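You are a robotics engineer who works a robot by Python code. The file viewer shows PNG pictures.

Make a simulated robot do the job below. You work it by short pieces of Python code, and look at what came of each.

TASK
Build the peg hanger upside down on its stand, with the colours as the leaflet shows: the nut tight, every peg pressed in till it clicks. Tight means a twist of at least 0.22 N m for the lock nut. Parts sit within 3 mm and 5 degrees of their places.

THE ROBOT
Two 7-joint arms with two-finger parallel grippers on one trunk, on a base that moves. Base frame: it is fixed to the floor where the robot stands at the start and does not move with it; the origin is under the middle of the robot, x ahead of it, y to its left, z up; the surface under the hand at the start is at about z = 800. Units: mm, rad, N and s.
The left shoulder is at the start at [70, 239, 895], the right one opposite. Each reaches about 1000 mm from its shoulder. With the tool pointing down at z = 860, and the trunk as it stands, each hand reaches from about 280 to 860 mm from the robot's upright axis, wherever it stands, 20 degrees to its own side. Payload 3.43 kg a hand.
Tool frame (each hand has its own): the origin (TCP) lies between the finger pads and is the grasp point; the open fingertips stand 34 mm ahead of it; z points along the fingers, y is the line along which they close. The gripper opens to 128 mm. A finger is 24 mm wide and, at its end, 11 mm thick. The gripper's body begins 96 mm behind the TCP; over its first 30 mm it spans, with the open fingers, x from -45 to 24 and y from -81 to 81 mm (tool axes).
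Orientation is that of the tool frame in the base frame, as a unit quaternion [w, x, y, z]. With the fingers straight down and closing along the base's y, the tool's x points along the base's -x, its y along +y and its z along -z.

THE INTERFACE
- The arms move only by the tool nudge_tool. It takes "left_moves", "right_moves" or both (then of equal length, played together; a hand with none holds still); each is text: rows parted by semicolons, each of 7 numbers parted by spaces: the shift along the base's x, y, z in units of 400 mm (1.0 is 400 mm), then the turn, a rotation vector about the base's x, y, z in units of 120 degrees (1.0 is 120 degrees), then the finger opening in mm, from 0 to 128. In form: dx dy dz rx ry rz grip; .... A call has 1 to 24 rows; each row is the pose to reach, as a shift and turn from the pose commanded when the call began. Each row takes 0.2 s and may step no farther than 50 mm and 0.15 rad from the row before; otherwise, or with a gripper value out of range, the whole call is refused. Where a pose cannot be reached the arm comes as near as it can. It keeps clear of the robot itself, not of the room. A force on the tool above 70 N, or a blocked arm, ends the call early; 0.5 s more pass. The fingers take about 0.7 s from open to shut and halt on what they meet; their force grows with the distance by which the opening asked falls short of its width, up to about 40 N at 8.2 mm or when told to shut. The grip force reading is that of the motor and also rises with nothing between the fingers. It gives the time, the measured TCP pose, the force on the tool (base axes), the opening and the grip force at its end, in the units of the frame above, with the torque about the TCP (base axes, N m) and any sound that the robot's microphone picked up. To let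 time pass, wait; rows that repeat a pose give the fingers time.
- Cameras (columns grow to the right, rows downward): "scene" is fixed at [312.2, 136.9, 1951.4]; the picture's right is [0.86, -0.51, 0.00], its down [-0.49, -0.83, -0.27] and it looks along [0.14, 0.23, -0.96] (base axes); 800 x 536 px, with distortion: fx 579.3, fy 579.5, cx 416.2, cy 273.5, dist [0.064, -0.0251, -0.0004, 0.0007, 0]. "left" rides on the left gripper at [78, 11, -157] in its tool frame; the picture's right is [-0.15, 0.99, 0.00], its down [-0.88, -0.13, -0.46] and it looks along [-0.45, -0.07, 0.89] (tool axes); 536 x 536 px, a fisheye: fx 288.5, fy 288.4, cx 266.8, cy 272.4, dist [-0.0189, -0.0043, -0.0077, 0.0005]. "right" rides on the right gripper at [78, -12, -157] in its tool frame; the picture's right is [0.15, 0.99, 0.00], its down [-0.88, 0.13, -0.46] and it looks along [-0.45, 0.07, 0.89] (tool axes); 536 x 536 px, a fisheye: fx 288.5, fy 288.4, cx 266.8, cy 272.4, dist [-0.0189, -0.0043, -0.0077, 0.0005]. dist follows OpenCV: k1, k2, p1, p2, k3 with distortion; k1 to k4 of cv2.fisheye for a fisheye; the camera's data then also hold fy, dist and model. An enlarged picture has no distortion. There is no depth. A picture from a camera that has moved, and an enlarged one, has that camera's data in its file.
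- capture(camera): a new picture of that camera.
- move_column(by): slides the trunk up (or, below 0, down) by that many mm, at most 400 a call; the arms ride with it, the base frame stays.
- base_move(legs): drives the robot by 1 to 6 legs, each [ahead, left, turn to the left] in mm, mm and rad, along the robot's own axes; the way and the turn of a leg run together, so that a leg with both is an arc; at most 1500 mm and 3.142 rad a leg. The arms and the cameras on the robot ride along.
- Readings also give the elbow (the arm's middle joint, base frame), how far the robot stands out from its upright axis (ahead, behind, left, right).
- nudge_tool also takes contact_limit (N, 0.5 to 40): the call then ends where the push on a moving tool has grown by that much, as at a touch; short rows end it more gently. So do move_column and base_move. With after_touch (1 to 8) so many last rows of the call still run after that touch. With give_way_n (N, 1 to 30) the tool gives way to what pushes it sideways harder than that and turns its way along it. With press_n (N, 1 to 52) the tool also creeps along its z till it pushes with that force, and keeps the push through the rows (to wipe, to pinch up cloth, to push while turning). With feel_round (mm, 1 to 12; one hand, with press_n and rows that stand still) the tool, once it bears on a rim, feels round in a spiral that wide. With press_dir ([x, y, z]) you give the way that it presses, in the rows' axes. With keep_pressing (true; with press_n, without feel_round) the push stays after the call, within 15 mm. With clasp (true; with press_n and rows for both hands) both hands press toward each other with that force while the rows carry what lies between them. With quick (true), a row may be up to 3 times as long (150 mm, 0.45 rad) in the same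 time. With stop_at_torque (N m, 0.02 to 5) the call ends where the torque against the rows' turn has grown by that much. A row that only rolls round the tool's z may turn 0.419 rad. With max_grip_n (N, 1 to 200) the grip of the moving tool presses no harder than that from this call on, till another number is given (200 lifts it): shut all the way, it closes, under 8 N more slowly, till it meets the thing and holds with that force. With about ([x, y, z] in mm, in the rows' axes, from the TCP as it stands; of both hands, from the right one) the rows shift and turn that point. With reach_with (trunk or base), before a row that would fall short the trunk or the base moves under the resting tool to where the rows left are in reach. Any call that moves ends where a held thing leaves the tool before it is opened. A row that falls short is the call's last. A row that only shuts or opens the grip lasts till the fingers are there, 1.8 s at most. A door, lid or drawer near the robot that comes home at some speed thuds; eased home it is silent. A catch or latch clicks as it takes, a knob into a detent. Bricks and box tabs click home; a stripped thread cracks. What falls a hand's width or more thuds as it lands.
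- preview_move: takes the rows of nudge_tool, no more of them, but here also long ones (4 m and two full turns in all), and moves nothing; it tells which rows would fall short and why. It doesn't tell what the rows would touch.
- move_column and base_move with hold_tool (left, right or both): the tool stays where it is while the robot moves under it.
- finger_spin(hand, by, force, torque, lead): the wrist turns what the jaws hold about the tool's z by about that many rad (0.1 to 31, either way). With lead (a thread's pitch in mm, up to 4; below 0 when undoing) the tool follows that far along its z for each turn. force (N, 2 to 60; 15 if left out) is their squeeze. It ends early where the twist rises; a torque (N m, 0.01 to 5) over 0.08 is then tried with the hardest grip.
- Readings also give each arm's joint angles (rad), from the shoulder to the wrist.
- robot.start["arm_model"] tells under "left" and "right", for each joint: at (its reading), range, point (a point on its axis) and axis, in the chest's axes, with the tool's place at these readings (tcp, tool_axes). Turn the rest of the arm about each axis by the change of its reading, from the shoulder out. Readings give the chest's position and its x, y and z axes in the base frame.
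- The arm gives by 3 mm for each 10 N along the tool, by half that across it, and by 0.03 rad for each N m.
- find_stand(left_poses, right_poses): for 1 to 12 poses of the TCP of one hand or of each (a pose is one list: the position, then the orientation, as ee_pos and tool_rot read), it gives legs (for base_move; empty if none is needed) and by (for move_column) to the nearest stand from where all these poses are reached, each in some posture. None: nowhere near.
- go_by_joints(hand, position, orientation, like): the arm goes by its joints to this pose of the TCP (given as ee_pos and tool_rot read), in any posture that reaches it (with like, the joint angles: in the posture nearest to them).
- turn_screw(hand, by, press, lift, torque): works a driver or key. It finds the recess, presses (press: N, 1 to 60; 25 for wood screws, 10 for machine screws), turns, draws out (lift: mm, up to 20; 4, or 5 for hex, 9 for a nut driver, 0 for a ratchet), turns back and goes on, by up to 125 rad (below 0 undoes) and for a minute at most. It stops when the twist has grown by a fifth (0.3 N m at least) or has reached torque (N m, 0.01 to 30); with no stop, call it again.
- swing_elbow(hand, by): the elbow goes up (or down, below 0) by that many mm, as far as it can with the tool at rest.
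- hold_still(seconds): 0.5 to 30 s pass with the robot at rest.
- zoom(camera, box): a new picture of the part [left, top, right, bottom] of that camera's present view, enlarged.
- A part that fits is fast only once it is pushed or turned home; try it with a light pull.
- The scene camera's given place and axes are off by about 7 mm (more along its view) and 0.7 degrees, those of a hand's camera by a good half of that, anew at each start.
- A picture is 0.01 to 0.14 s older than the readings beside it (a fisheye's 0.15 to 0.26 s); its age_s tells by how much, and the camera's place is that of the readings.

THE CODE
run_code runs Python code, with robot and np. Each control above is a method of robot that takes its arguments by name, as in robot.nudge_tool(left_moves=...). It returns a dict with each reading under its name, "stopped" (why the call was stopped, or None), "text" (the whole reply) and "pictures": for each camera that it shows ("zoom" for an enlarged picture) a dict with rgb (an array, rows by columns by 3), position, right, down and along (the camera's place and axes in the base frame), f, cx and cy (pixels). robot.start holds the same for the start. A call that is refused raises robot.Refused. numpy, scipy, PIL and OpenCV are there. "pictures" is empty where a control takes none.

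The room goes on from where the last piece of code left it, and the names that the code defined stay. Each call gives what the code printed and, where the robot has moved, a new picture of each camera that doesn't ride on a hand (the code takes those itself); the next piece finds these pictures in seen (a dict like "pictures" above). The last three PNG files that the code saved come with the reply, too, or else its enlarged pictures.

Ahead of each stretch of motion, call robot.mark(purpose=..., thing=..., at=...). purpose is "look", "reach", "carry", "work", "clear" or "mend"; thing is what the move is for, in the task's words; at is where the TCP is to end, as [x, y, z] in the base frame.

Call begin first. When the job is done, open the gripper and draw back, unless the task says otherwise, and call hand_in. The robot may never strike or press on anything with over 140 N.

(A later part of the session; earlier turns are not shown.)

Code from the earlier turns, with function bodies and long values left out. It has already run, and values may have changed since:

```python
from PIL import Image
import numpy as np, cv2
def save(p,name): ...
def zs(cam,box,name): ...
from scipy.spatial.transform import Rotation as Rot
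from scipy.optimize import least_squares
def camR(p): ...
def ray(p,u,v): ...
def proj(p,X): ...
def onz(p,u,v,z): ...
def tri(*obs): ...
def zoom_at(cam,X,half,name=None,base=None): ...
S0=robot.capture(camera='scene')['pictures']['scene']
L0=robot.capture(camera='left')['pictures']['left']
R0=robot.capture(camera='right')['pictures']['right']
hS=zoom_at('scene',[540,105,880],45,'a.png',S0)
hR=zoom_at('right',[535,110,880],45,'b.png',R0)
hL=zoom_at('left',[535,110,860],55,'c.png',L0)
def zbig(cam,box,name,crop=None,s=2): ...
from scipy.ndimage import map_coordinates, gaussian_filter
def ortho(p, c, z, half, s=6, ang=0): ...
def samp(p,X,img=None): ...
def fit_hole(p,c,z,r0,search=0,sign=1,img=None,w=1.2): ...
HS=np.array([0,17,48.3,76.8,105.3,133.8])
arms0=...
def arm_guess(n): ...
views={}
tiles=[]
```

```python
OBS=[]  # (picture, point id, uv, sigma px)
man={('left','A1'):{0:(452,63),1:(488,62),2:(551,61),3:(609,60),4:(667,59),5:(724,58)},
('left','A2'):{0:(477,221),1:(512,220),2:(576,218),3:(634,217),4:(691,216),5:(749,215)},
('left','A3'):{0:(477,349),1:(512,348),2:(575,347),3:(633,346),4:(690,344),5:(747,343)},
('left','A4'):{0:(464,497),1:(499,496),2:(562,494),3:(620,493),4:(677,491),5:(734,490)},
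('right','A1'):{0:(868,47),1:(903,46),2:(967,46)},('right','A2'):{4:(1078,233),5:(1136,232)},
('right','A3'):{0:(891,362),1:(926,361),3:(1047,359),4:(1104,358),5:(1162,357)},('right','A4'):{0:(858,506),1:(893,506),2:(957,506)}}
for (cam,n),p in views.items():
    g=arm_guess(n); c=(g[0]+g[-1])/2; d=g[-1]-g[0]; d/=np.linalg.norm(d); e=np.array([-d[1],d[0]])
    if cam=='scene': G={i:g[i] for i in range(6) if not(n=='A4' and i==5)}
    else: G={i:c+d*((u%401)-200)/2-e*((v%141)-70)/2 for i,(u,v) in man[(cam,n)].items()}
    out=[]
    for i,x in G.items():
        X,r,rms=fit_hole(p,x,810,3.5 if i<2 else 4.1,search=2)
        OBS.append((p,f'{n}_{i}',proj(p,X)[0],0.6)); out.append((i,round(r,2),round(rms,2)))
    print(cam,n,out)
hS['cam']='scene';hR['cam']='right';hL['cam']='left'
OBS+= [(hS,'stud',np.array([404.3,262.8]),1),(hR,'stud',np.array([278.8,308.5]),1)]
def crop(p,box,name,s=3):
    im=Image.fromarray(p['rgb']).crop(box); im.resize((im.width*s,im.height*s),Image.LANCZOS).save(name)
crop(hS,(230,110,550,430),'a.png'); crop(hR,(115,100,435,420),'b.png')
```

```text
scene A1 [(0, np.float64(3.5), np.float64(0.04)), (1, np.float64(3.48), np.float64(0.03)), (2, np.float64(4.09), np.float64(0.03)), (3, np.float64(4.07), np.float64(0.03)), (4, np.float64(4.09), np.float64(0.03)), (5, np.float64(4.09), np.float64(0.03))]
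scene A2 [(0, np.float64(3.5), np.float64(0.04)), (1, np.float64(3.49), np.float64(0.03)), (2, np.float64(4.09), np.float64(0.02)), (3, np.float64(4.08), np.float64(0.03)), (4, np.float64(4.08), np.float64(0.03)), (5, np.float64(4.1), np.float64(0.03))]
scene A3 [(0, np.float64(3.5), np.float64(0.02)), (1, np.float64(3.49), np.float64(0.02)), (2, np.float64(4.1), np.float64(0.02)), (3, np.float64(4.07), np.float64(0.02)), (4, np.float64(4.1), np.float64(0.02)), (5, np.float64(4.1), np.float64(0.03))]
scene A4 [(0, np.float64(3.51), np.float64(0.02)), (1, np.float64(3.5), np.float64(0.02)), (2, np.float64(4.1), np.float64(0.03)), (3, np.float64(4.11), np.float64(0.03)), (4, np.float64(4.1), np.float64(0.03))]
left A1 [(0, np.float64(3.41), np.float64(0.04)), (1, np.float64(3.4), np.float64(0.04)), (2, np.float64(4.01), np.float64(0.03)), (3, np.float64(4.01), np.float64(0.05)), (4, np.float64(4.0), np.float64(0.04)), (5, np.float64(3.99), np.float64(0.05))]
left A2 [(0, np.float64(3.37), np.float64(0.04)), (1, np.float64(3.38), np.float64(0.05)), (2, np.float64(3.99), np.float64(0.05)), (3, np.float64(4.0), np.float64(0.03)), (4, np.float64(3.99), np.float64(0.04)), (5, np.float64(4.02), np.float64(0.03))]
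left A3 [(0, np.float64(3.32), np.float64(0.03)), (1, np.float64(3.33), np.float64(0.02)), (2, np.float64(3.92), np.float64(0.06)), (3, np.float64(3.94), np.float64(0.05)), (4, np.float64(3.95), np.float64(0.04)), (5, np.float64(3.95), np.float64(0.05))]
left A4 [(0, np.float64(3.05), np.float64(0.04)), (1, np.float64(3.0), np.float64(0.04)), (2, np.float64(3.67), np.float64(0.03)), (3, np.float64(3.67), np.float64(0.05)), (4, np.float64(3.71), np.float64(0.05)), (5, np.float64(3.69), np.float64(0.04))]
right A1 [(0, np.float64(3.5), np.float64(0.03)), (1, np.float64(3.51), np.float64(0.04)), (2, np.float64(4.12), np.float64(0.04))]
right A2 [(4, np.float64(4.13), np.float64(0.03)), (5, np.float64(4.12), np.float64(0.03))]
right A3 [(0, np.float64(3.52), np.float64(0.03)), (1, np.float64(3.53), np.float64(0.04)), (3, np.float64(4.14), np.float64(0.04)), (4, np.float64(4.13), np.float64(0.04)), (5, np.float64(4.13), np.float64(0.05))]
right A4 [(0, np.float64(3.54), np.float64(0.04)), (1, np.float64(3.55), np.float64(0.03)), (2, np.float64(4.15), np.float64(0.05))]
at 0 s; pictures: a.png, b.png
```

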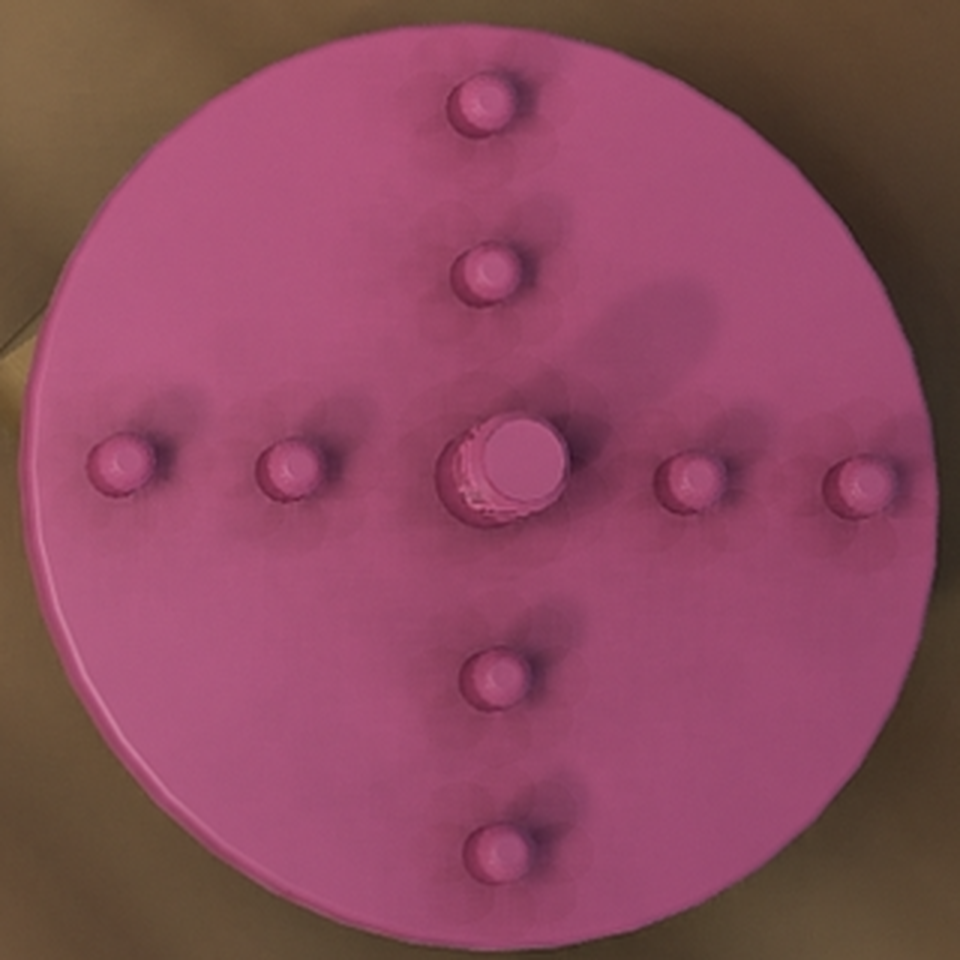

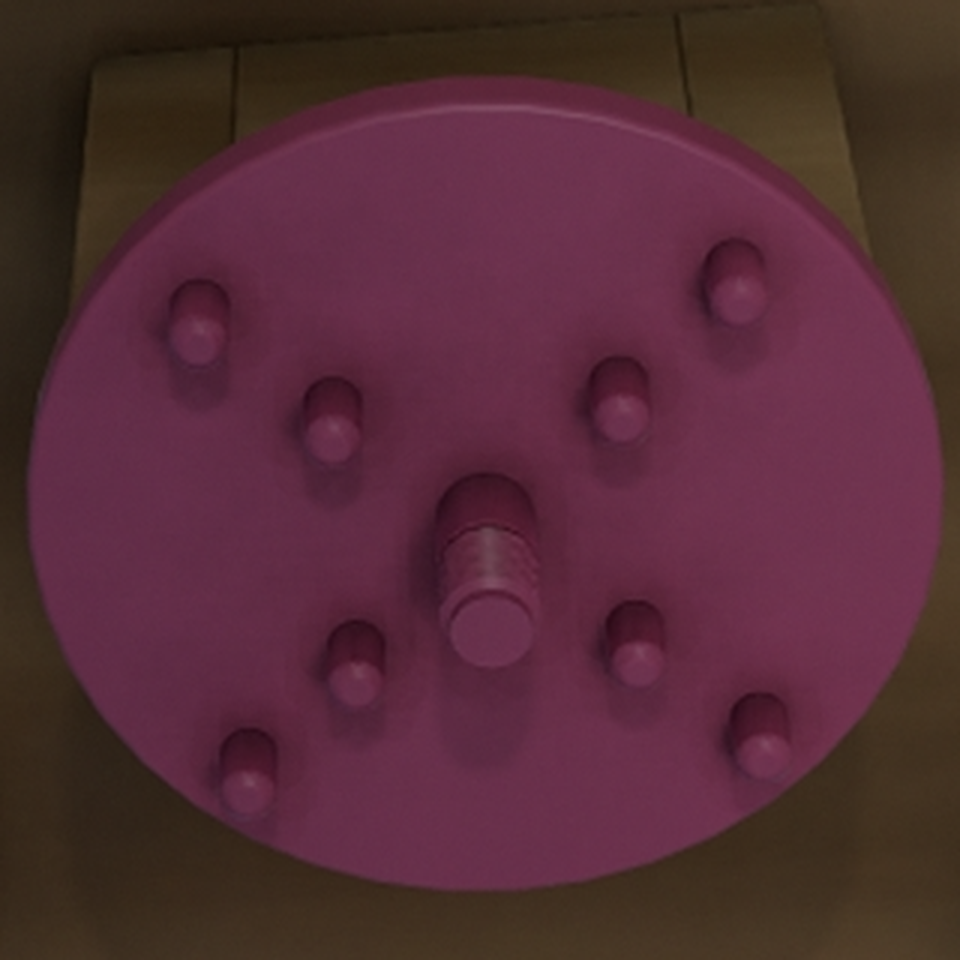

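```python
OBS=[o for o in OBS if o[1]!='stud']
def un(x,y,off,s=3): return np.array([off[0]+(x+.5)/s-.5,off[1]+(y+.5)/s-.5])
sp={'P0o':(488,102),'P0i':(492,272),'P2i':(500,678),'P2o':(504,853),'P1o':(127,464),'P1i':(296,469),'P3i':(696,482),'P3o':(866,486),'stud':(524,459)}
rp={'P2o':(199,345),'P2i':(332,443),'P1o':(737,303),'P1i':(621,421),'P3i':(356,686),'P3o':(247,796),'P0i':(637,666),'P0o':(763,760),'stud':(491,632)}
for k in sp:
    OBS.append((hS,k,un(*sp[k],(230,110)),0.8 if k=='stud' else 1.5)); OBS.append((hR,k,un(*rp[k],(115,100)),0.8 if k=='stud' else 1.5))
CAL={'scene':np.zeros(6),'left':np.zeros(6),'right':np.zeros(6)}
def cor(p,cal=None):
    c=(cal or CAL)[p['cam']]; R=camR(p)
    U,_,Vt=np.linalg.svd(R); R=U@Vt
    q=dict(p); q['position']=np.array(p['position'])+R@c[:3]; R2=R@Rot.from_rotvec(c[3:]/1000).as_matrix()
    q['right'],q['down'],q['along']=R2.T; return q
PTS={}
def BA(obs,extra=None,verbose=True):
    ids=sorted({o[1] for o in obs if sum(1 for k in obs if k[1]==o[1])>1})
    obs=[o for o in obs if o[1] in ids]
    X0=np.array([PTS[i] if i in PTS else tri(*[(cor(o[0]),*o[2]) for o in obs if o[1]==i])[0] for i in ids])
    pics={}
    for o in obs: pics.setdefault(id(o[0]),[o[0],[],[],[]]); g=pics[id(o[0])]; g[1].append(ids.index(o[1])); g[2].append(o[2]); g[3].append(o[3])
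    cams=['scene','left','right']; sig={'scene':np.array([5,5,9,8,8,8.]),'left':np.array([2.5,2.5,4,5,5,5.]),'right':np.array([2.5,2.5,4,5,5,5.])}
    def res(x,det=False):
        cal={c:x[6*i:6*i+6] for i,c in enumerate(cams)}; X=x[18:].reshape(-1,3); r=[]
        for p,ii,uv,s in pics.values():
            e=(proj(cor(p,cal),X[ii])-np.array(uv)); r.append((e/np.array(s)[:,None]).ravel())
            if det: print(p['cam'],p.get('tag',''),len(ii),'rms px',np.sqrt((e**2).mean()).round(2),'mean',e.mean(0))
        for c in cams: r.append(cal[c]/sig[c])
        if extra: r.append(extra(dict(zip(ids,X)),cal))
        return np.concatenate(r)
    f=least_squares(res,np.r_[np.concatenate([CAL[c] for c in cams]),X0.ravel()],x_scale=1.0)
    if verbose: res(f.x,True)
    cov=np.linalg.inv(f.jac.T@f.jac); sd=np.sqrt(np.diag(cov))
    for i,c in enumerate(cams): CAL[c]=f.x[6*i:6*i+6]; print(c,CAL[c],'+-',sd[6*i:6*i+6])
    for i,k in enumerate(ids): PTS[k]=f.x[18+3*i:21+3*i]
    return {k:sd[18+3*i:21+3*i] for i,k in enumerate(ids)}
def flat(P,cal):
    z=np.array([P[k][2] for k in P if k[0]=='A' and k[2]=='_']); return (z-z.mean())/0.15
sd=BA(OBS,flat)
for k in PTS: print(k,PTS[k],sd[k])
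```

```text
scene  6 rms px 0.15 mean [-0.02 -0.15]
scene  6 rms px 0.14 mean [0.   0.17]
scene  6 rms px 0.05 mean [0.04 0.02]
scene  5 rms px 0.05 mean [-0.02 -0.04]
left  6 rms px 0.15 mean [-0.14 -0.07]
left  6 rms px 0.13 mean [0.16 0.02]
left  6 rms px 0.05 mean [0.   0.06]
left  5 rms px 0.08 mean [-0.04 -0.  ]
right  3 rms px 0.05 mean [-0.04  0.06]
right  2 rms px 0.1 mean [-0.    0.14]
right  5 rms px 0.11 mean [ 0.08 -0.1 ]
right  3 rms px 0.07 mean [-0.07  0.01]
scene  9 rms px 0.1 mean [-0.03 -0.03]
right  9 rms px 0.1 mean [-0.05  0.01]
scene [ -1.18   4.98   5.09   3.59  -7.22 -11.92] +- [3.23 3.49 5.31 3.42 3.24 3.15]
left [ 1.42 -0.22  1.64 -6.12 -8.86  3.77] +- [2.31 2.   2.77 2.07 2.14 2.83]
right [-0.67  1.   -2.67  3.52  1.19 -2.15] +- [2.23 1.91 2.77 1.87 2.7  2.82]
A1_0 [448.44 382.09 827.76] [2.64 2.31 5.2 ]
A1_1 [464.87 386.05 827.76] [2.73 2.34 5.2 ]
A1_2 [494.86 393.27 827.76] [2.89 2.39 5.2 ]
A1_3 [521.95 399.79 827.76] [3.05 2.45 5.2 ]
A1_4 [549.06 406.3  827.75] [3.22 2.5  5.2 ]
A1_5 [576.11 412.81 827.76] [3.4  2.57 5.2 ]
A2_0 [568.94 360.16 827.76] [3.34 2.36 5.2 ]
A2_1 [552.45 356.47 827.76] [3.23 2.33 5.2 ]
A2_2 [522.38 349.73 827.77] [3.04 2.28 5.2 ]
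A2_3 [495.21 343.63 827.77] [2.88 2.23 5.2 ]
A2_4 [468.02 337.54 827.77] [2.73 2.18 5.19]
A2_5 [440.86 331.46 827.77] [2.59 2.15 5.19]
A3_0 [656.73 212.81 827.77] [3.96 2.38 5.2 ]
A3_1 [653.56 229.37 827.76] [3.93 2.35 5.2 ]
A3_2 [647.68 259.63 827.76] [3.89 2.33 5.2 ]
A3_3 [642.44 286.93 827.76] [3.84 2.33 5.2 ]
A3_4 [637.16 314.25 827.75] [3.8  2.36 5.2 ]
A3_5 [631.91 341.57 827.75] [3.77 2.4  5.2 ]
A4_0 [585.14 -73.   827.75] [3.65 3.68 5.2 ]
A4_1 [568.68 -76.84 827.75] [3.54 3.7  5.2 ]
A4_2 [538.63 -83.83 827.75] [3.36 3.72 5.2 ]
A4_3 [511.55 -90.2  827.76] [3.21 3.75 5.2 ]
A4_4 [484.44 -96.53 827.76] [3.06 3.78 5.2 ]
P0i [540.23 129.49 897.26] [3.15 2.37 4.89]
P0o [548.99 143.87 897.7 ] [3.2  2.33 4.87]
P1i [512.68 122.91 897.71] [2.98 2.36 4.92]
P1o [498.46 131.65 897.31] [2.89 2.32 4.93]
P2i [519.15  95.71 897.95] [3.04 2.49 4.92]
P2o [510.25  81.41 898.19] [3.   2.55 4.95]
P3i [546.4  102.16 897.87] [3.21 2.49 4.89]
P3o [560.78  93.38 898.11] [3.3  2.55 4.87]
stud [530.06 112.74 910.88] [3.02 2.39 4.6 ]
at 0 s; pictures: none, as the robot has not moved
```

```python
pv={}
for cam,base,half,C in [('scene',S0,45,[375,330,850]),('left',L0,45,[365,340,850]),('right',R0,40,[365,340,850])]:
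    p=zoom_at(cam,C,half,None,base); p['cam']=cam; pv[cam]=p
save(pv['scene'],'a.png')
crop(pv['left'],(0,0,536,536),'b.png',2); crop(pv['right'],(0,0,536,536),'c.png',2)
```

```text
at 0 s; pictures: a.png, b.png, c.png
```

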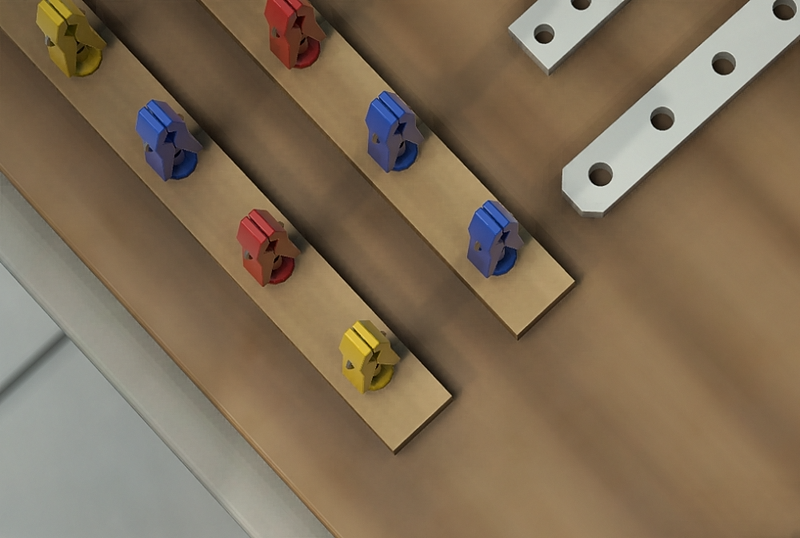

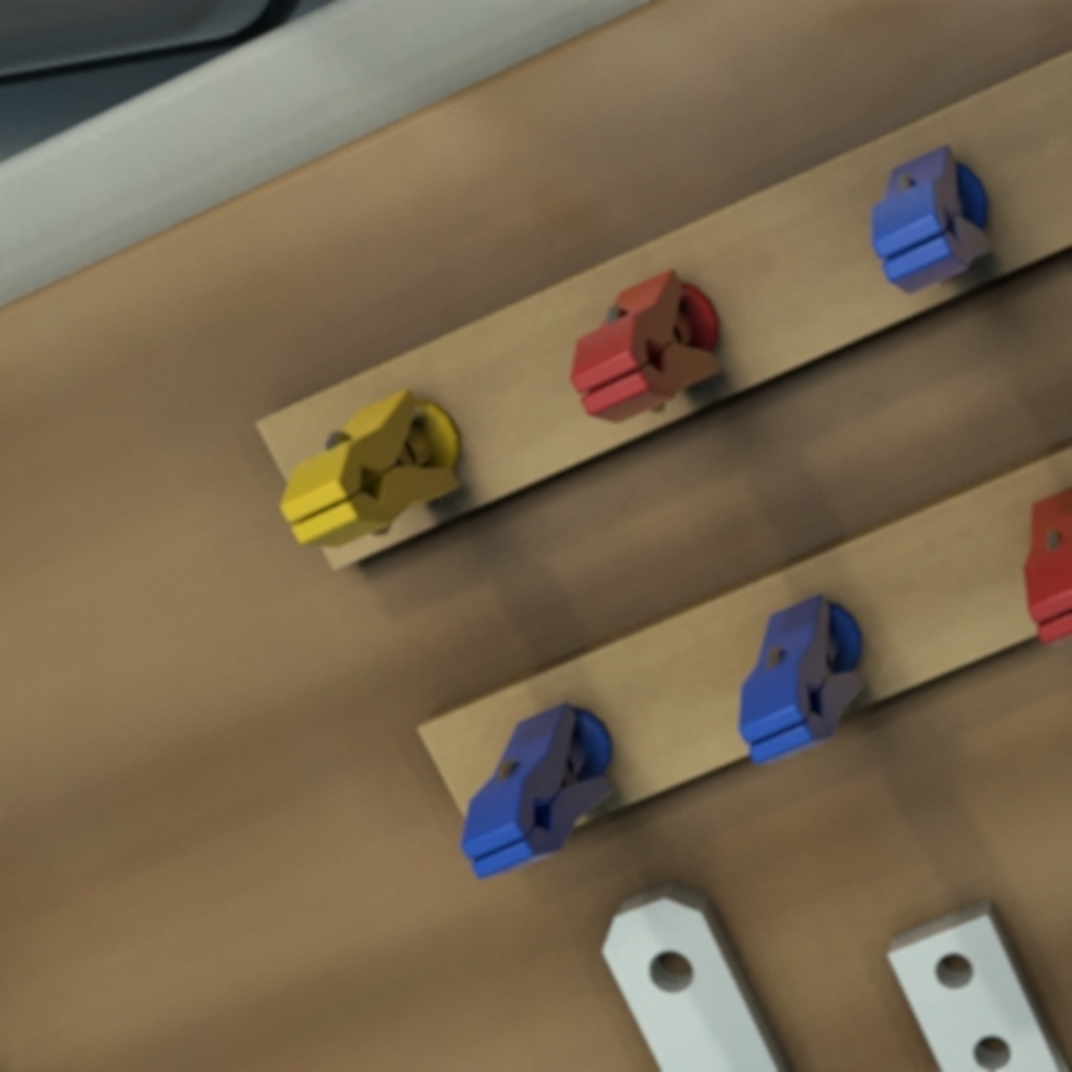

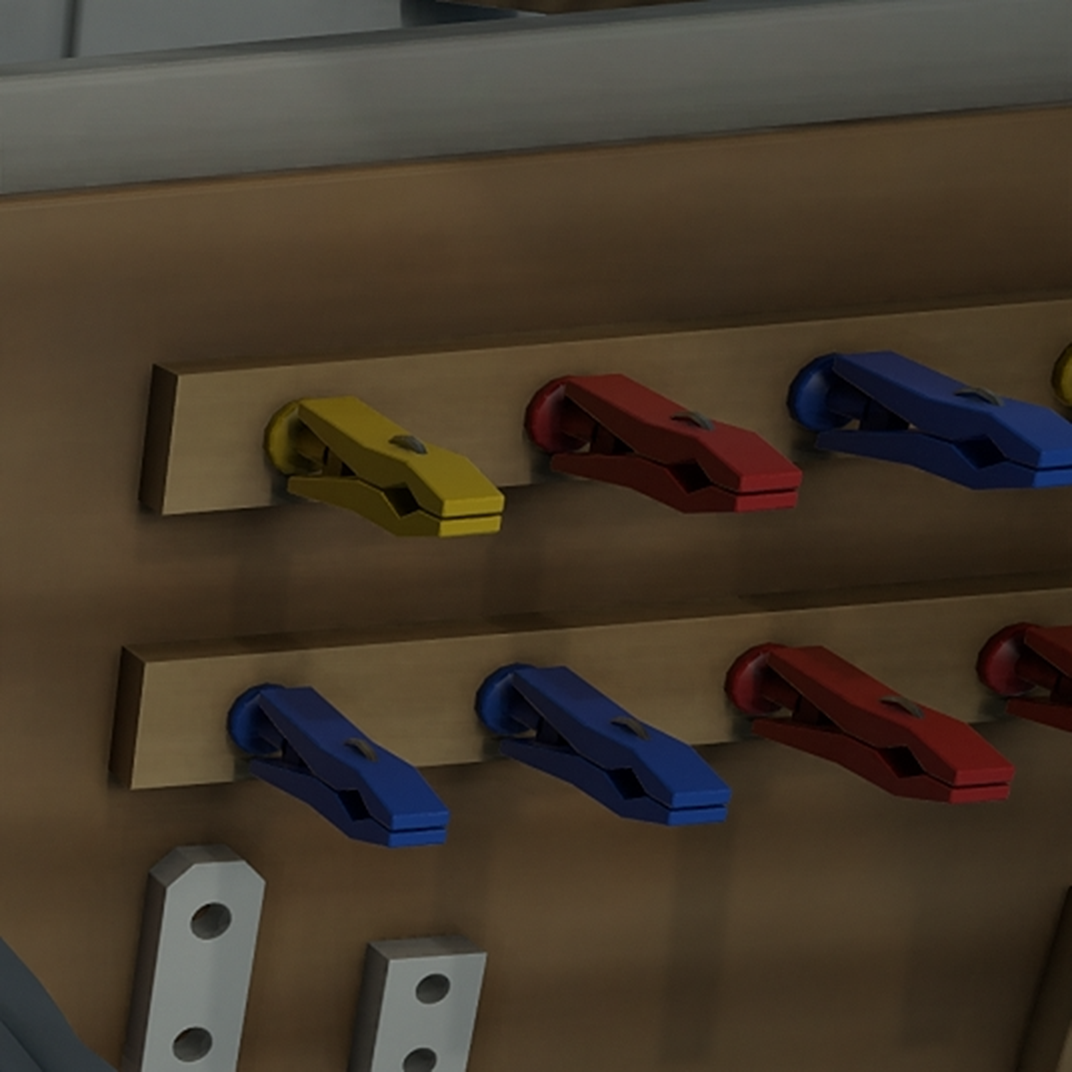

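```python
cS,cL,cR=[cor(pv[k]) for k in ('scene','left','right')]
u2=lambda x,y:un(x,y,(0,0),2)
print('yel top',tri((cS,364,331),(cL,*u2(320,512)),(cR,*u2(471,515))))
print('red top',tri((cS,259,219),(cL,*u2(611,381)),(cR,*u2(768,492))))
print('blue top',tri((cS,492,210),(cL,*u2(499,847)),(cR,*u2(417,829))))
print('blue2 top',tri((cS,386,101),(cL,*u2(777,735)),(cR,*u2(699,806))))
print('rack corners',tri((cS,396,451),(cL,*u2(257,423)),(cR,*u2(179,375))),tri((cS,453,396),(cL,*u2(335,570)),(cR,*u2(162,515))),tri((cS,519,334),(cL,*u2(418,728)),(cR,*u2(146,661))))
print('rack foot',tri((cS,396,455),(cR,*u2(155,364))))
def vplane(p,c,ang,hx,z0,z1,s=10):
    xs=np.arange(-hx*s,hx*s+1)/s; zs=np.arange(z1*s,z0*s-1,-1)/s; A,Z=np.meshgrid(xs,zs)
    X=np.c_[(c[0]+A*np.cos(ang)).ravel(),(c[1]+A*np.sin(ang)).ravel(),Z.ravel()]
    uv=proj(p,X).astype(np.float32)
    return cv2.remap(p['rgb'],uv[:,0].reshape(A.shape),uv[:,1].reshape(A.shape),cv2.INTER_CUBIC)
T=tri((cS,259,219),(cL,*u2(611,381)),(cR,*u2(768,492)))[0]
a=np.radians(13); e=np.array([-np.sin(a),np.cos(a)])
im=vplane(cR,T[:2]-5*e,a,20,815,895); im=np.clip(im*1.8,0,255).astype(np.uint8).copy()
for z in range(820,895,10): cv2.line(im,(0,(895-z)*10),(30,(895-z)*10),(255,255,255),1); cv2.putText(im,str(z),(32,(895-z)*10+5),0,0.5,(255,255,255))
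for x in range(0,401,50): cv2.line(im,(x,0),(x,20),(255,255,255),1)
Image.fromarray(im).save('a.png')
```

```text
yel top (array([344.71, 312.47, 893.15]), [1.6, 0.8, 0.9])
red top (array([333.59, 359.02, 892.93]), [1.6, 1.0, 0.7])
blue top (array([397.7 , 325.56, 892.61]), [1.6, 1.0, 0.7])
blue2 top (array([386.46, 371.89, 893.  ]), [1.5, 0.9, 0.8])
rack corners (array([337.65, 285.67, 829.85]), [0.8, 0.3, 0.5]) (array([362.58, 291.78, 829.78]), [0.4, 0.2, 0.2]) (array([390.65, 298.59, 829.73]), [0.7, 0.2, 0.5])
rack foot (array([337.61, 285.55, 819.64]), [0.3, 0.3])
at 0 s; pictures: a.png
```

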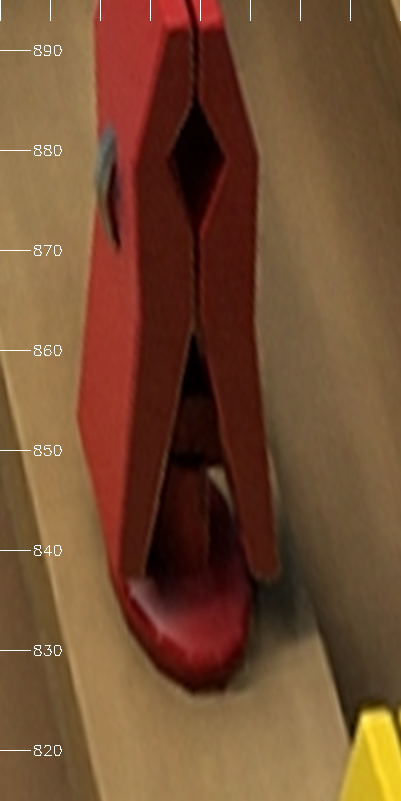

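```python
crop(pv['scene'],(220,180,600,470),'a.png',3)
crop(pv['left'],(110,170,330,450),'b.png',4)
crop(pv['right'],(50,170,290,440),'c.png',4)
```

```text
at 0 s; pictures: a.png, b.png, c.png
```

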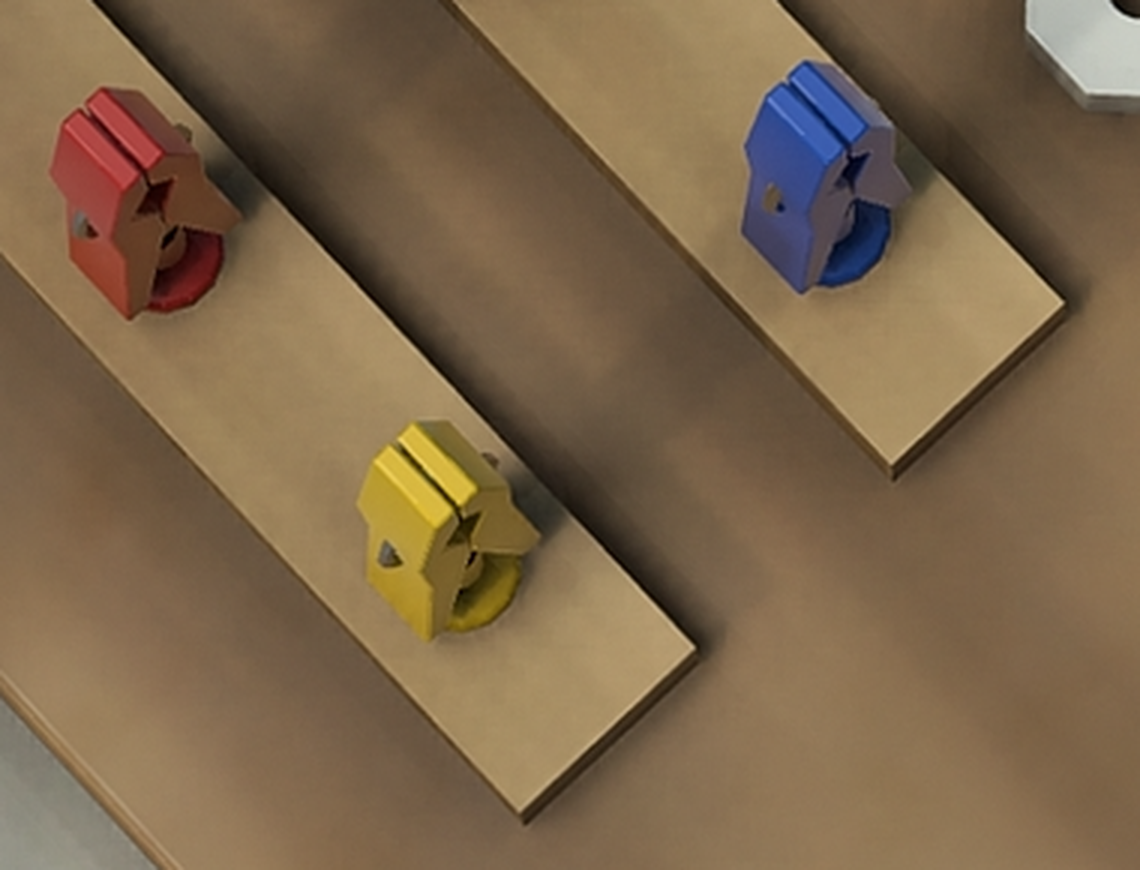

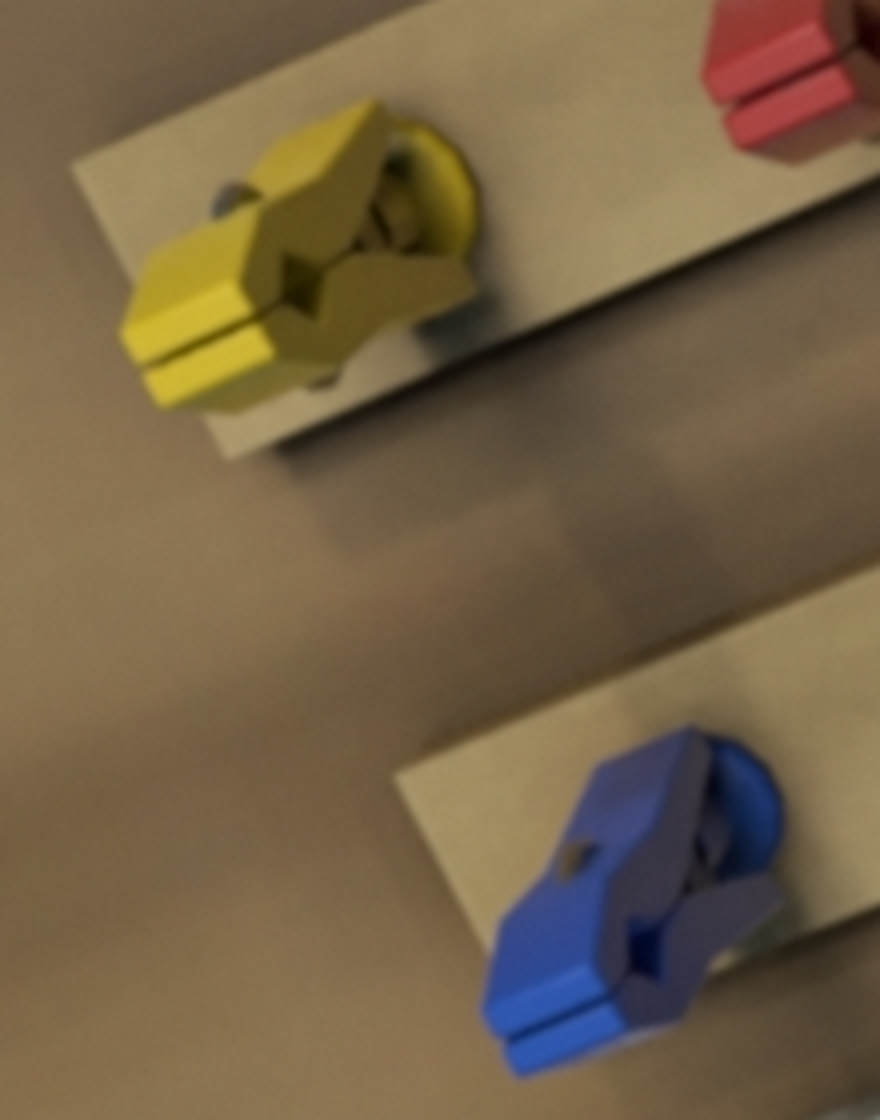

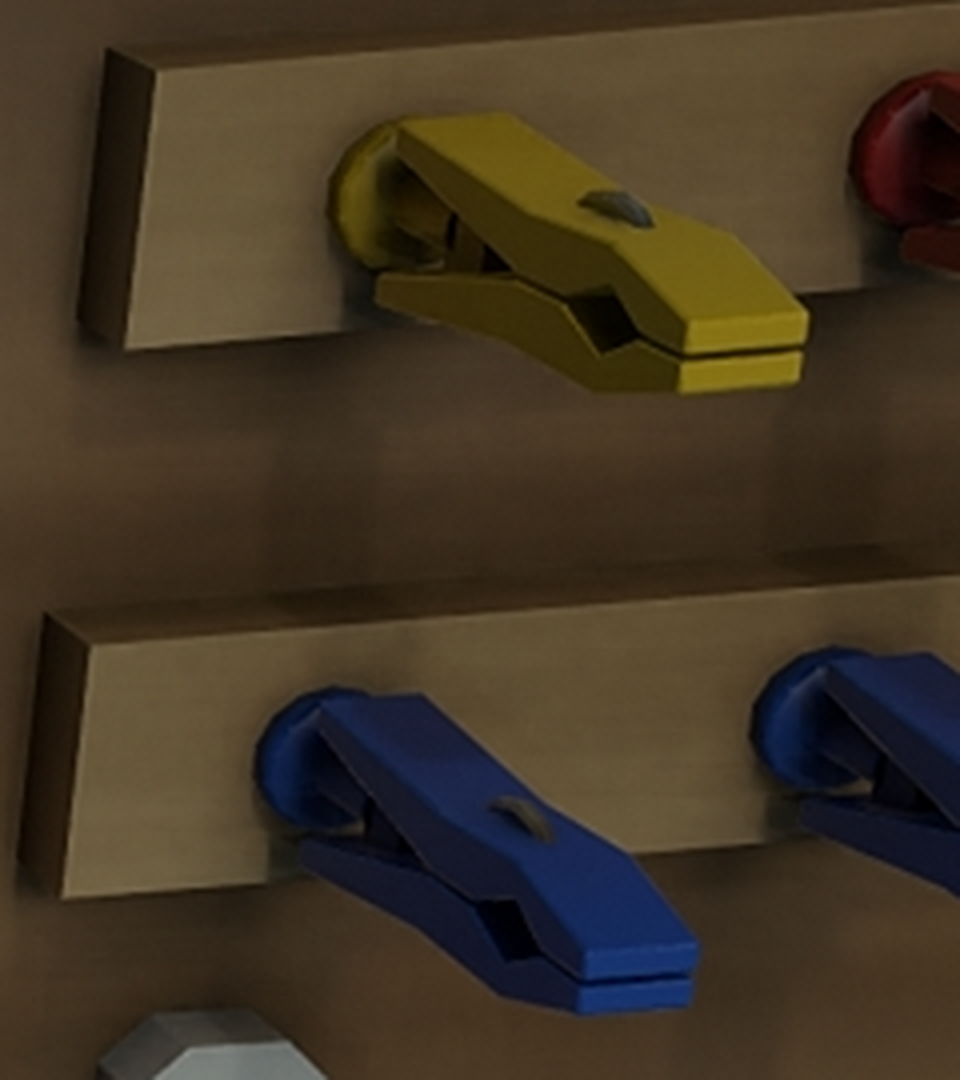

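```python
for k,s_,l_,r_ in [('N0',(421,463),(199,344),(742,351)),('F0',(813,104),(559,1017),(636,980)),('c1',(523,812),(73,165),(157,70)),('c2',(695,650),(230,460),(126,350)),('c3',(892,466),(395,777),(91,645)),('c4',(1064,304),None,(63,898))]:
    OBS.append((pv['scene'],k,un(*s_,(220,180),3),0.8))
    if l_: OBS.append((pv['left'],k,un(*l_,(110,170),4),0.8))
    OBS.append((pv['right'],k,un(*r_,(50,170),4),0.8))
sd=BA(OBS,flat)
for k in ['A1_0','A1_5','A4_0','A4_4','stud','N0','F0','c1','c2','c3','c4']: print(k,PTS[k],sd[k])
nL=zoom_at('left',[425,555,835],40,None,L0); nL['cam']='left'
nR=zoom_at('right',[425,555,835],25,None,R0); nR['cam']='right'
crop(nL,(0,0,536,536),'a.png',2);crop(nR,(0,0,536,536),'b.png',2)
```

```text
scene  6 rms px 0.12 mean [ 0.04 -0.15]
scene  6 rms px 0.05 mean [-0.    0.03]
scene  6 rms px 0.08 mean [-0.    0.06]
scene  5 rms px 0.04 mean [0.05 0.  ]
left  6 rms px 0.1 mean [-0.08 -0.11]
left  6 rms px 0.06 mean [0.01 0.01]
left  6 rms px 0.1 mean [0.01 0.11]
left  5 rms px 0.06 mean [-0.01 -0.07]
right  3 rms px 0.09 mean [-0.12 -0.04]
right  2 rms px 0.05 mean [0.05 0.05]
right  5 rms px 0.08 mean [ 0.09 -0.05]
right  3 rms px 0.06 mean [ 0.07 -0.04]
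scene  9 rms px 0.19 mean [-0.18 -0.15]
right  9 rms px 0.2 mean [-0.24  0.05]
scene  6 rms px 0.79 mean [-0.04  0.19]
left  5 rms px 0.42 mean [0.12 0.08]
right  6 rms px 0.52 mean [0.02 0.06]
scene [  0.42  10.56   5.91   9.24  -9.6  -11.61] +- [2.93 2.97 5.29 2.8  2.89 3.1 ]
left [ 2.33 -0.49  1.24 -6.84 -9.51  4.49] +- [2.29 1.91 2.74 1.77 1.87 2.81]
right [-0.35  1.69 -2.98  4.16  3.99 -1.38] +- [2.22 1.85 2.72 1.69 2.55 2.8 ]
A1_0 [447.65 382.99 830.37] [2.59 2.22 5.08]
A1_5 [574.91 413.58 830.38] [3.31 2.46 5.08]
A4_0 [583.4  -70.32 830.38] [3.55 3.59 5.08]
A4_4 [483.19 -93.7  830.38] [2.99 3.68 5.08]
stud [528.52 113.99 913.83] [2.96 2.34 4.5 ]
N0 [343.8  313.29 895.3 ] [2.15 1.93 4.53]
F0 [396.81 326.13 894.92] [2.31 1.98 4.55]
c1 [337.07 286.98 832.03] [2.18 1.94 4.99]
c2 [361.88 293.02 832.17] [2.24 1.96 5.01]
c3 [389.9  299.65 832.3 ] [2.33 1.98 5.02]
c4 [414.67 305.46 833.17] [2.43 2.04 5.12]
at 0 s; pictures: a.png, b.png
```

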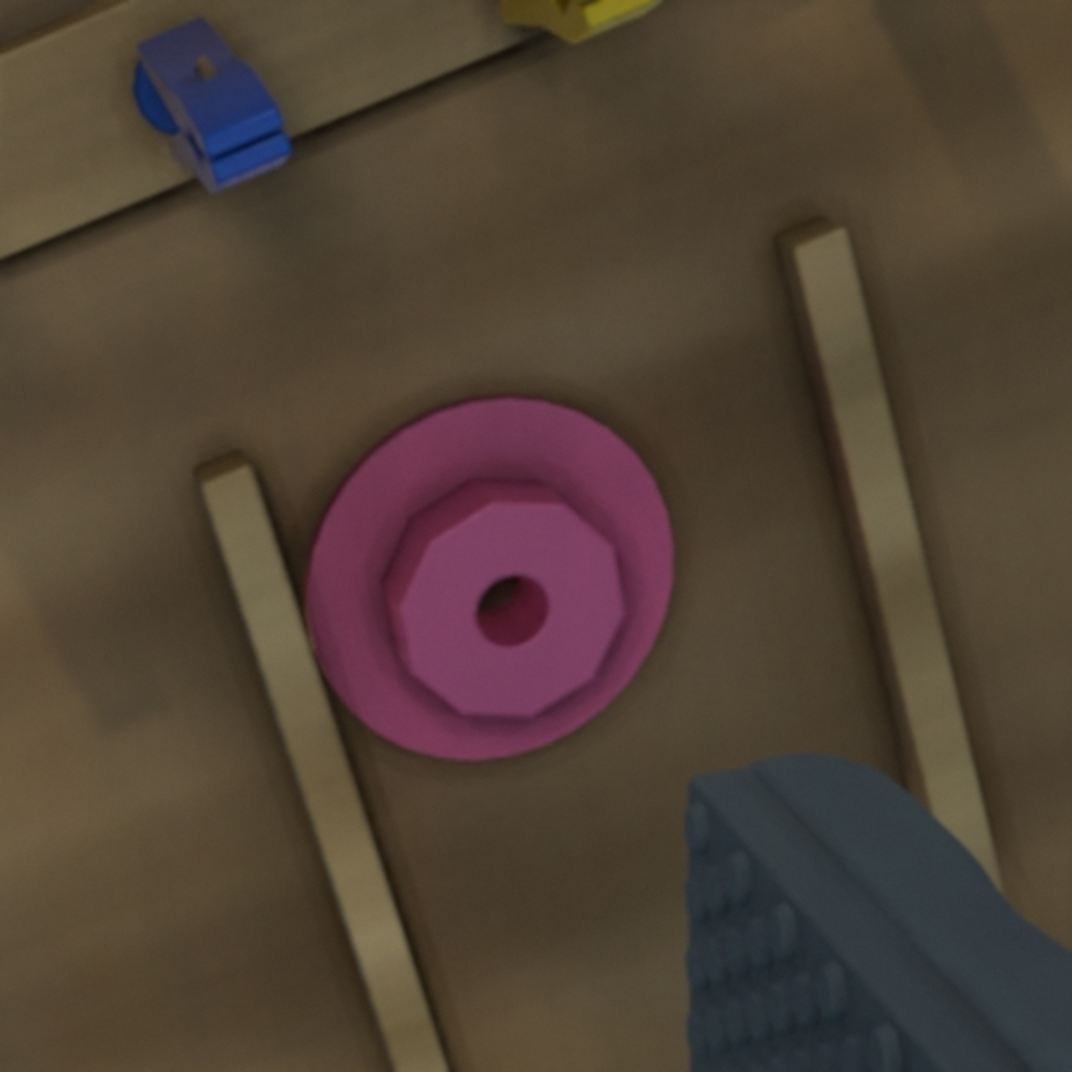

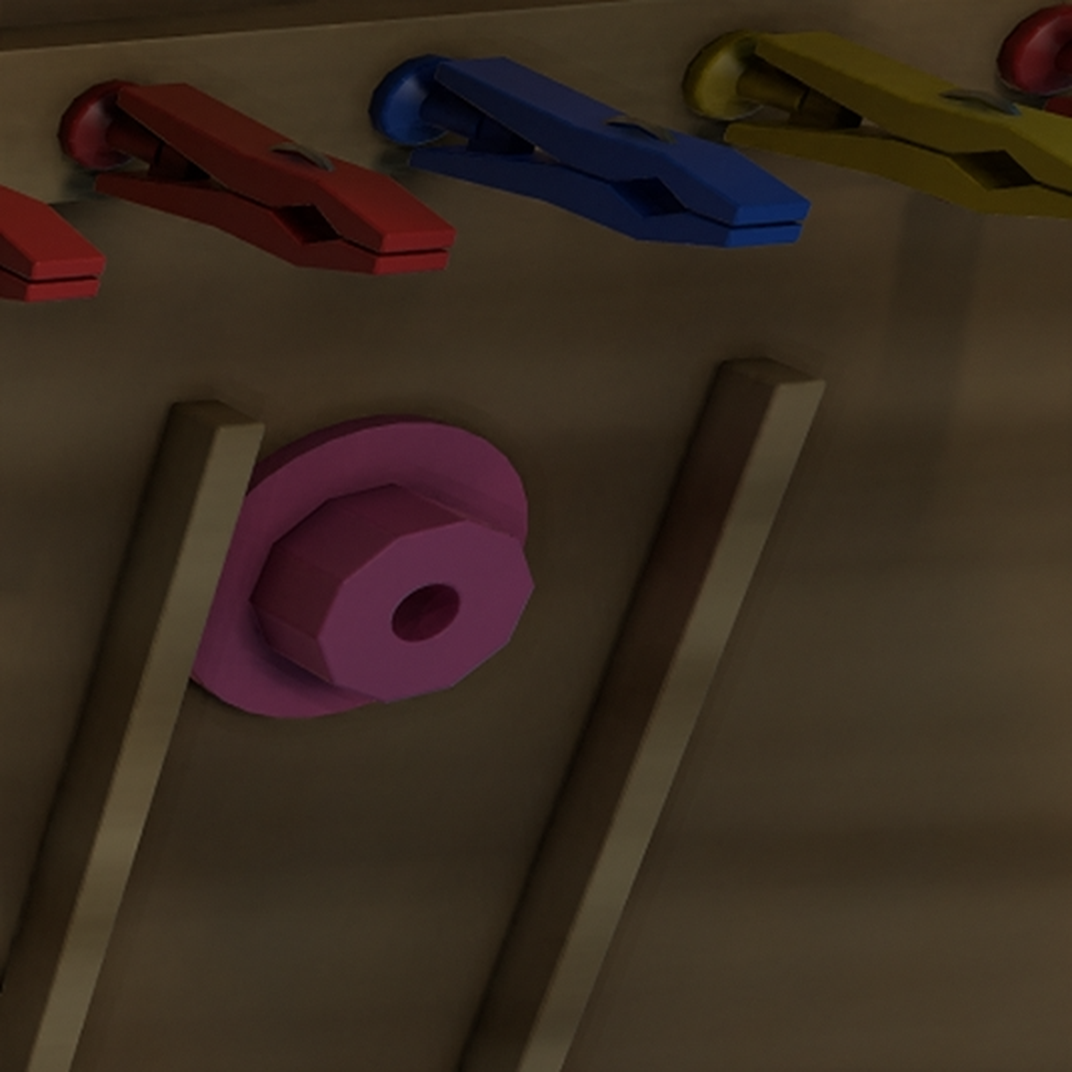

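```python
print('nut',tri((cor(nL),*u2(512,610)),(cor(nR),*u2(426,612))))
OBS+= [(nL,'nut',u2(512,610),0.7),(nR,'nut',u2(426,612),0.7),(nL,'F4',u2(251,148),0.8),(nR,'F4',u2(767,224),0.8)]
RD=np.diag([-1.,1,-1])
def Ryaw(deg): return Rot.from_euler('z',deg,degrees=True)*Rot.from_matrix(RD)
def q2R(q): return Rot.from_quat([q[1],q[2],q[3],q[0]])
def R2q(R): q=R.as_quat(); return [q[3],q[0],q[1],q[2]]
def yaw_of(R): m=R.as_matrix(); return np.degrees(np.arctan2(-m[1,0],-m[0,0]))
def tilt_of(R): return (R*Ryaw(yaw_of(R)).inv()).as_rotvec()[:2]*1000
ST=dict(robot.start)
CMD={h:[np.array(ST[h+'_ee_pos'],float),q2R(ST[h+'_tool_rot']),128.] for h in ('left','right')}
def rowtxt(h,poses):
    p0,R0_,_=CMD[h]; out=[]
    for p,R,g in poses:
        d=(np.array(p)-p0)/400; r=(R*R0_.inv()).as_rotvec()/np.radians(120)
        out.append(' '.join(f'{v:.6f}' for v in [*d,*r])+f' {g:.1f}')
    return '; '.join(out)
hub=PTS['stud'][:2]
def U(deg): return np.array([np.cos(np.radians(deg)),np.sin(np.radians(deg))])
L=[((648,258,900),101),((648,258,856),101),((*(hub+U(58)*60),950),58),((*(hub+U(58)*60),920),58),((530,352,856),13),((*(hub+U(148)*60),920),-32),((486,392,856),13),((*(hub+U(328)*60),920),-32)]
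print(robot.preview_move(left_moves=rowtxt('left',[(p,Ryaw(y),50) for p,y in L]))['text'])
Rr=[((543,-80,900),13),((543,-80,856),13),((*(hub+U(238)*60),950),58),((*(hub+U(238)*60),920),58)]
print(robot.preview_move(right_moves=rowtxt('right',[(p,Ryaw(y),50) for p,y in Rr]))['text'])
```

```text
nut (array([432.63, 552.43, 840.74]), [0.1, 0.1])
left hand would fall short: row 3, 8 (row 3: joint 2 at its end (1 is at the shoulder); short by 14.0 mm and 0.07 rad; another posture of the arm reaches the last pose; with reach_with the robot looks for a place from which the rows are in reach)
every row is in reach
at 0 s; pictures: scene
```

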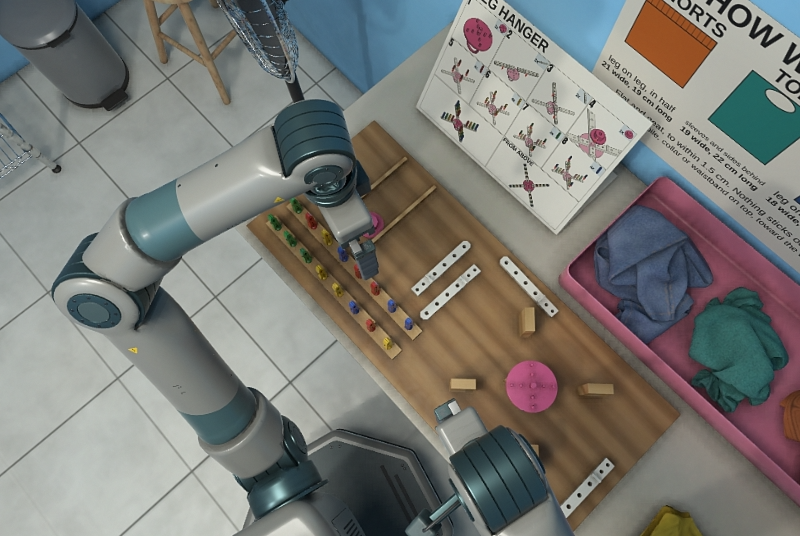

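```python
AM=robot.start['arm_model']
def fk(h,q,chest=(0.6,1.6,894.7),full=False):
    m=AM[h]; R=np.eye(3); t=np.zeros(3); pts=[]; axs=[]
    for i in range(7):
        a=np.array(m['axis'][i]); a=a/np.linalg.norm(a); P=np.array(m['point'][i])
        pts.append(R@P+t+chest); axs.append(R@a)
        Ri=Rot.from_rotvec(a*(q[i]-m['at'][i])).as_matrix()
        t=R@(P-Ri@P)+t; R=R@Ri
    p=R@np.array(m['tcp'])+t+chest; Rt=R@np.array(m['tool_axes']).T
    return (p,Rt,np.array(pts),np.array(axs)) if full else (p,Rt)
def ik(h,p,R,q0,dz=0,shift=(0,0),it=150):
    rg=np.array(AM[h]['range']); mid=rg.mean(1); hw=(rg[:,1]-rg[:,0])/2; q=np.array(q0,float); ch=np.array([0.6+shift[0],1.6+shift[1],894.7+dz])
    for k in range(it):
        pp,Rt,pts,axs=fk(h,q,ch,True)
        e=np.r_[(np.array(p)-pp)/300,Rot.from_matrix(R.as_matrix()@Rt.T).as_rotvec()]
        J=np.vstack([np.cross(axs,pp-pts).T/300,axs.T]); Jp=J.T@np.linalg.inv(J@J.T+1e-4*np.eye(6))
        g=-((q-mid)/hw)**7/hw
        dq=Jp@e+(np.eye(7)-Jp@J)@g*0.15; dq*=min(1,0.25/abs(dq).max()); q=np.clip(q+dq,rg[:,0],rg[:,1])
    return q,np.linalg.norm(e)*300,np.min(hw-abs(q-mid)),pts[3]
keyL=[((648,258,856),101),((*(hub+U(58)*60),950),58),((*(hub+U(148)*60),930),-32),((*(hub+U(328)*60),930),-32),((432,552,860),103),((*hub,950),103),((344,313,900),103),((270,640,900),103),((*(hub+U(328)*152),990),148),((*(hub+U(238)*152),990),58),((*(hub+U(58)*152),990),58)]
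for dz in (0,150,300):
    q=ST['left_joint angles']; print('dz',dz)
    for p,y in keyL:
        q,e,m,el=ik('left',p,Ryaw(y),q,dz); print(np.round(p),y,q,round(e,1),round(m,2),el.round())
```

```text
dz 0
[648 258 856] 101 [-0.94  2.54  1.04  1.48 -1.05  1.49 -0.66] 0.0 0.02 [ 376.  458. 1102.]
[560. 165. 950.] 58 [-0.83  2.57  1.25  1.63 -0.95  1.63 -1.13] 17.6 0.0 [ 353.  447. 1142.]
[478. 146. 930.] -32 [-0.79  2.55  1.3   1.92 -0.91  1.55 -2.48] 0.0 0.02 [ 338.  454. 1152.]
[579.  82. 930.] -32 [-0.96  2.57  1.38  1.57 -1.01  1.63 -2.57] 98.0 0.0 [ 381.  446. 1106.]
[432 552 860] 103 [ 0.    2.06  0.07  1.84 -1.08  1.51 -1.07] 0.0 0.5 [ 100.  616. 1100.]
[529. 114. 950.] 103 [-0.85  2.57  1.33  1.71 -0.93  1.61 -0.19] 45.1 0.0 [ 356.  446. 1140.]
[344 313 900] 103 [-0.23  2.14  0.78  2.33 -0.84  1.52 -0.32] 0.0 0.19 [ 148.  589. 1133.]
[270 640 900] 103 [-1.11  1.45  1.98  1.85 -1.32  2.01 -1.08] 152.5 0.0 [ 45. 669. 899.]
[657.  33. 990.] 148 [-0.98  2.57  1.4   1.2  -1.01  1.75  0.43] 226.7 0.0 [ 384.  446. 1103.]
[448. -15. 990.] 58 [-0.79  2.57  1.48  1.75 -0.81  1.57 -0.69] 151.7 0.0 [ 338.  445. 1160.]
[609. 243. 990.] 58 [-0.79  2.57  1.14  1.38 -0.94  1.73 -1.4 ] 7.3 0.0 [ 344.  448. 1152.]
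dz 150
[648 258 856] 101 [-1.08  2.54  0.89  1.61 -1.15  1.2  -0.59] 0.0 0.03 [ 401.  462. 1202.]
[560. 165. 950.] 58 [-0.97  2.57  1.1   1.85 -1.11  1.34 -1.02] 0.3 0.0 [ 385.  448. 1247.]
[478. 146. 930.] -32 [-0.95  2.54  1.14  2.13 -1.15  1.28 -2.35] 0.0 0.03 [ 377.  457. 1251.]
[579.  82. 930.] -32 [-1.12  2.57  1.26  1.76 -1.19  1.39 -2.47] 79.2 0.0 [ 412.  447. 1200.]
[432 552 860] 103 [-0.25  1.68  0.29  1.97 -1.45  1.56 -0.91] 0.0 0.44 [ 113.  664. 1094.]
[529. 114. 950.] 103 [-1.01  2.57  1.22  1.93 -1.13  1.36 -0.07] 28.7 0.0 [ 393.  447. 1236.]
[344 313 900] 103 [-0.48  2.1   0.61  2.51 -1.24  1.23 -0.15] 18.1 0.0 [ 198.  601. 1239.]
[270 640 900] 103 [-1.02  1.22  1.49  2.06 -1.53  2.01 -1.19] 13.3 0.0 [-31. 653. 982.]
[657.  33. 990.] 148 [-1.14  2.57  1.34  1.42 -1.14  1.53  0.53] 185.1 0.0 [ 413.  446. 1198.]
[448. -15. 990.] 58 [-1.    2.57  1.42  2.   -1.06  1.38 -0.51] 139.9 0.0 [ 389.  445. 1245.]
[609. 243. 990.] 58 [-0.9   2.5   1.02  1.65 -1.05  1.43 -1.3 ] 0.0 0.06 [ 362.  472. 1256.]
dz 300
[648 258 856] 101 [-1.15  2.57  0.69  1.59 -1.21  0.88 -0.57] 71.5 0.0 [ 417.  455. 1325.]
[560. 165. 950.] 58 [-1.15  2.57  0.96  1.92 -1.34  1.1  -0.92] 16.2 0.0 [ 417.  450. 1332.]
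[478. 146. 930.] -32 [-1.15  2.57  0.95  2.18 -1.49  1.05 -2.2 ] 17.0 0.0 [ 417.  450. 1331.]
[579.  82. 930.] -32 [-1.15  2.57  1.02  1.83 -1.34  1.08 -2.4 ] 122.8 0.0 [ 417.  449. 1333.]
[432 552 860] 103 [-0.6   1.86  0.08  1.95 -1.53  0.98 -0.88] 0.0 0.55 [ 166.  649. 1282.]
[529. 114. 950.] 103 [-1.15  2.57  1.02  2.   -1.38  1.11  0.04] 55.2 0.0 [ 417.  449. 1334.]
[344 313 900] 103 [-0.86  2.23  0.38  2.51 -1.85  0.91  0.15] 33.8 0.0 [ 294.  571. 1350.]
[270 640 900] 103 [ 0.29  2.07 -1.03  2.07 -1.38  0.76 -1.26] 0.0 0.44 [  32.  628. 1376.]
[657.  33. 990.] 148 [-1.15  2.57  1.12  1.54 -1.21  1.23  0.58] 197.4 0.0 [ 417.  448. 1337.]
[448. -15. 990.] 58 [-1.15  2.57  1.25  2.12 -1.37  1.18 -0.35] 163.1 0.0 [ 416.  447. 1340.]
[609. 243. 990.] 58 [-1.06  2.52  0.87  1.76 -1.21  1.14 -1.22] 0.0 0.05 [ 394.  470. 1355.]
at 0 s; pictures: none, as the robot has not moved
```

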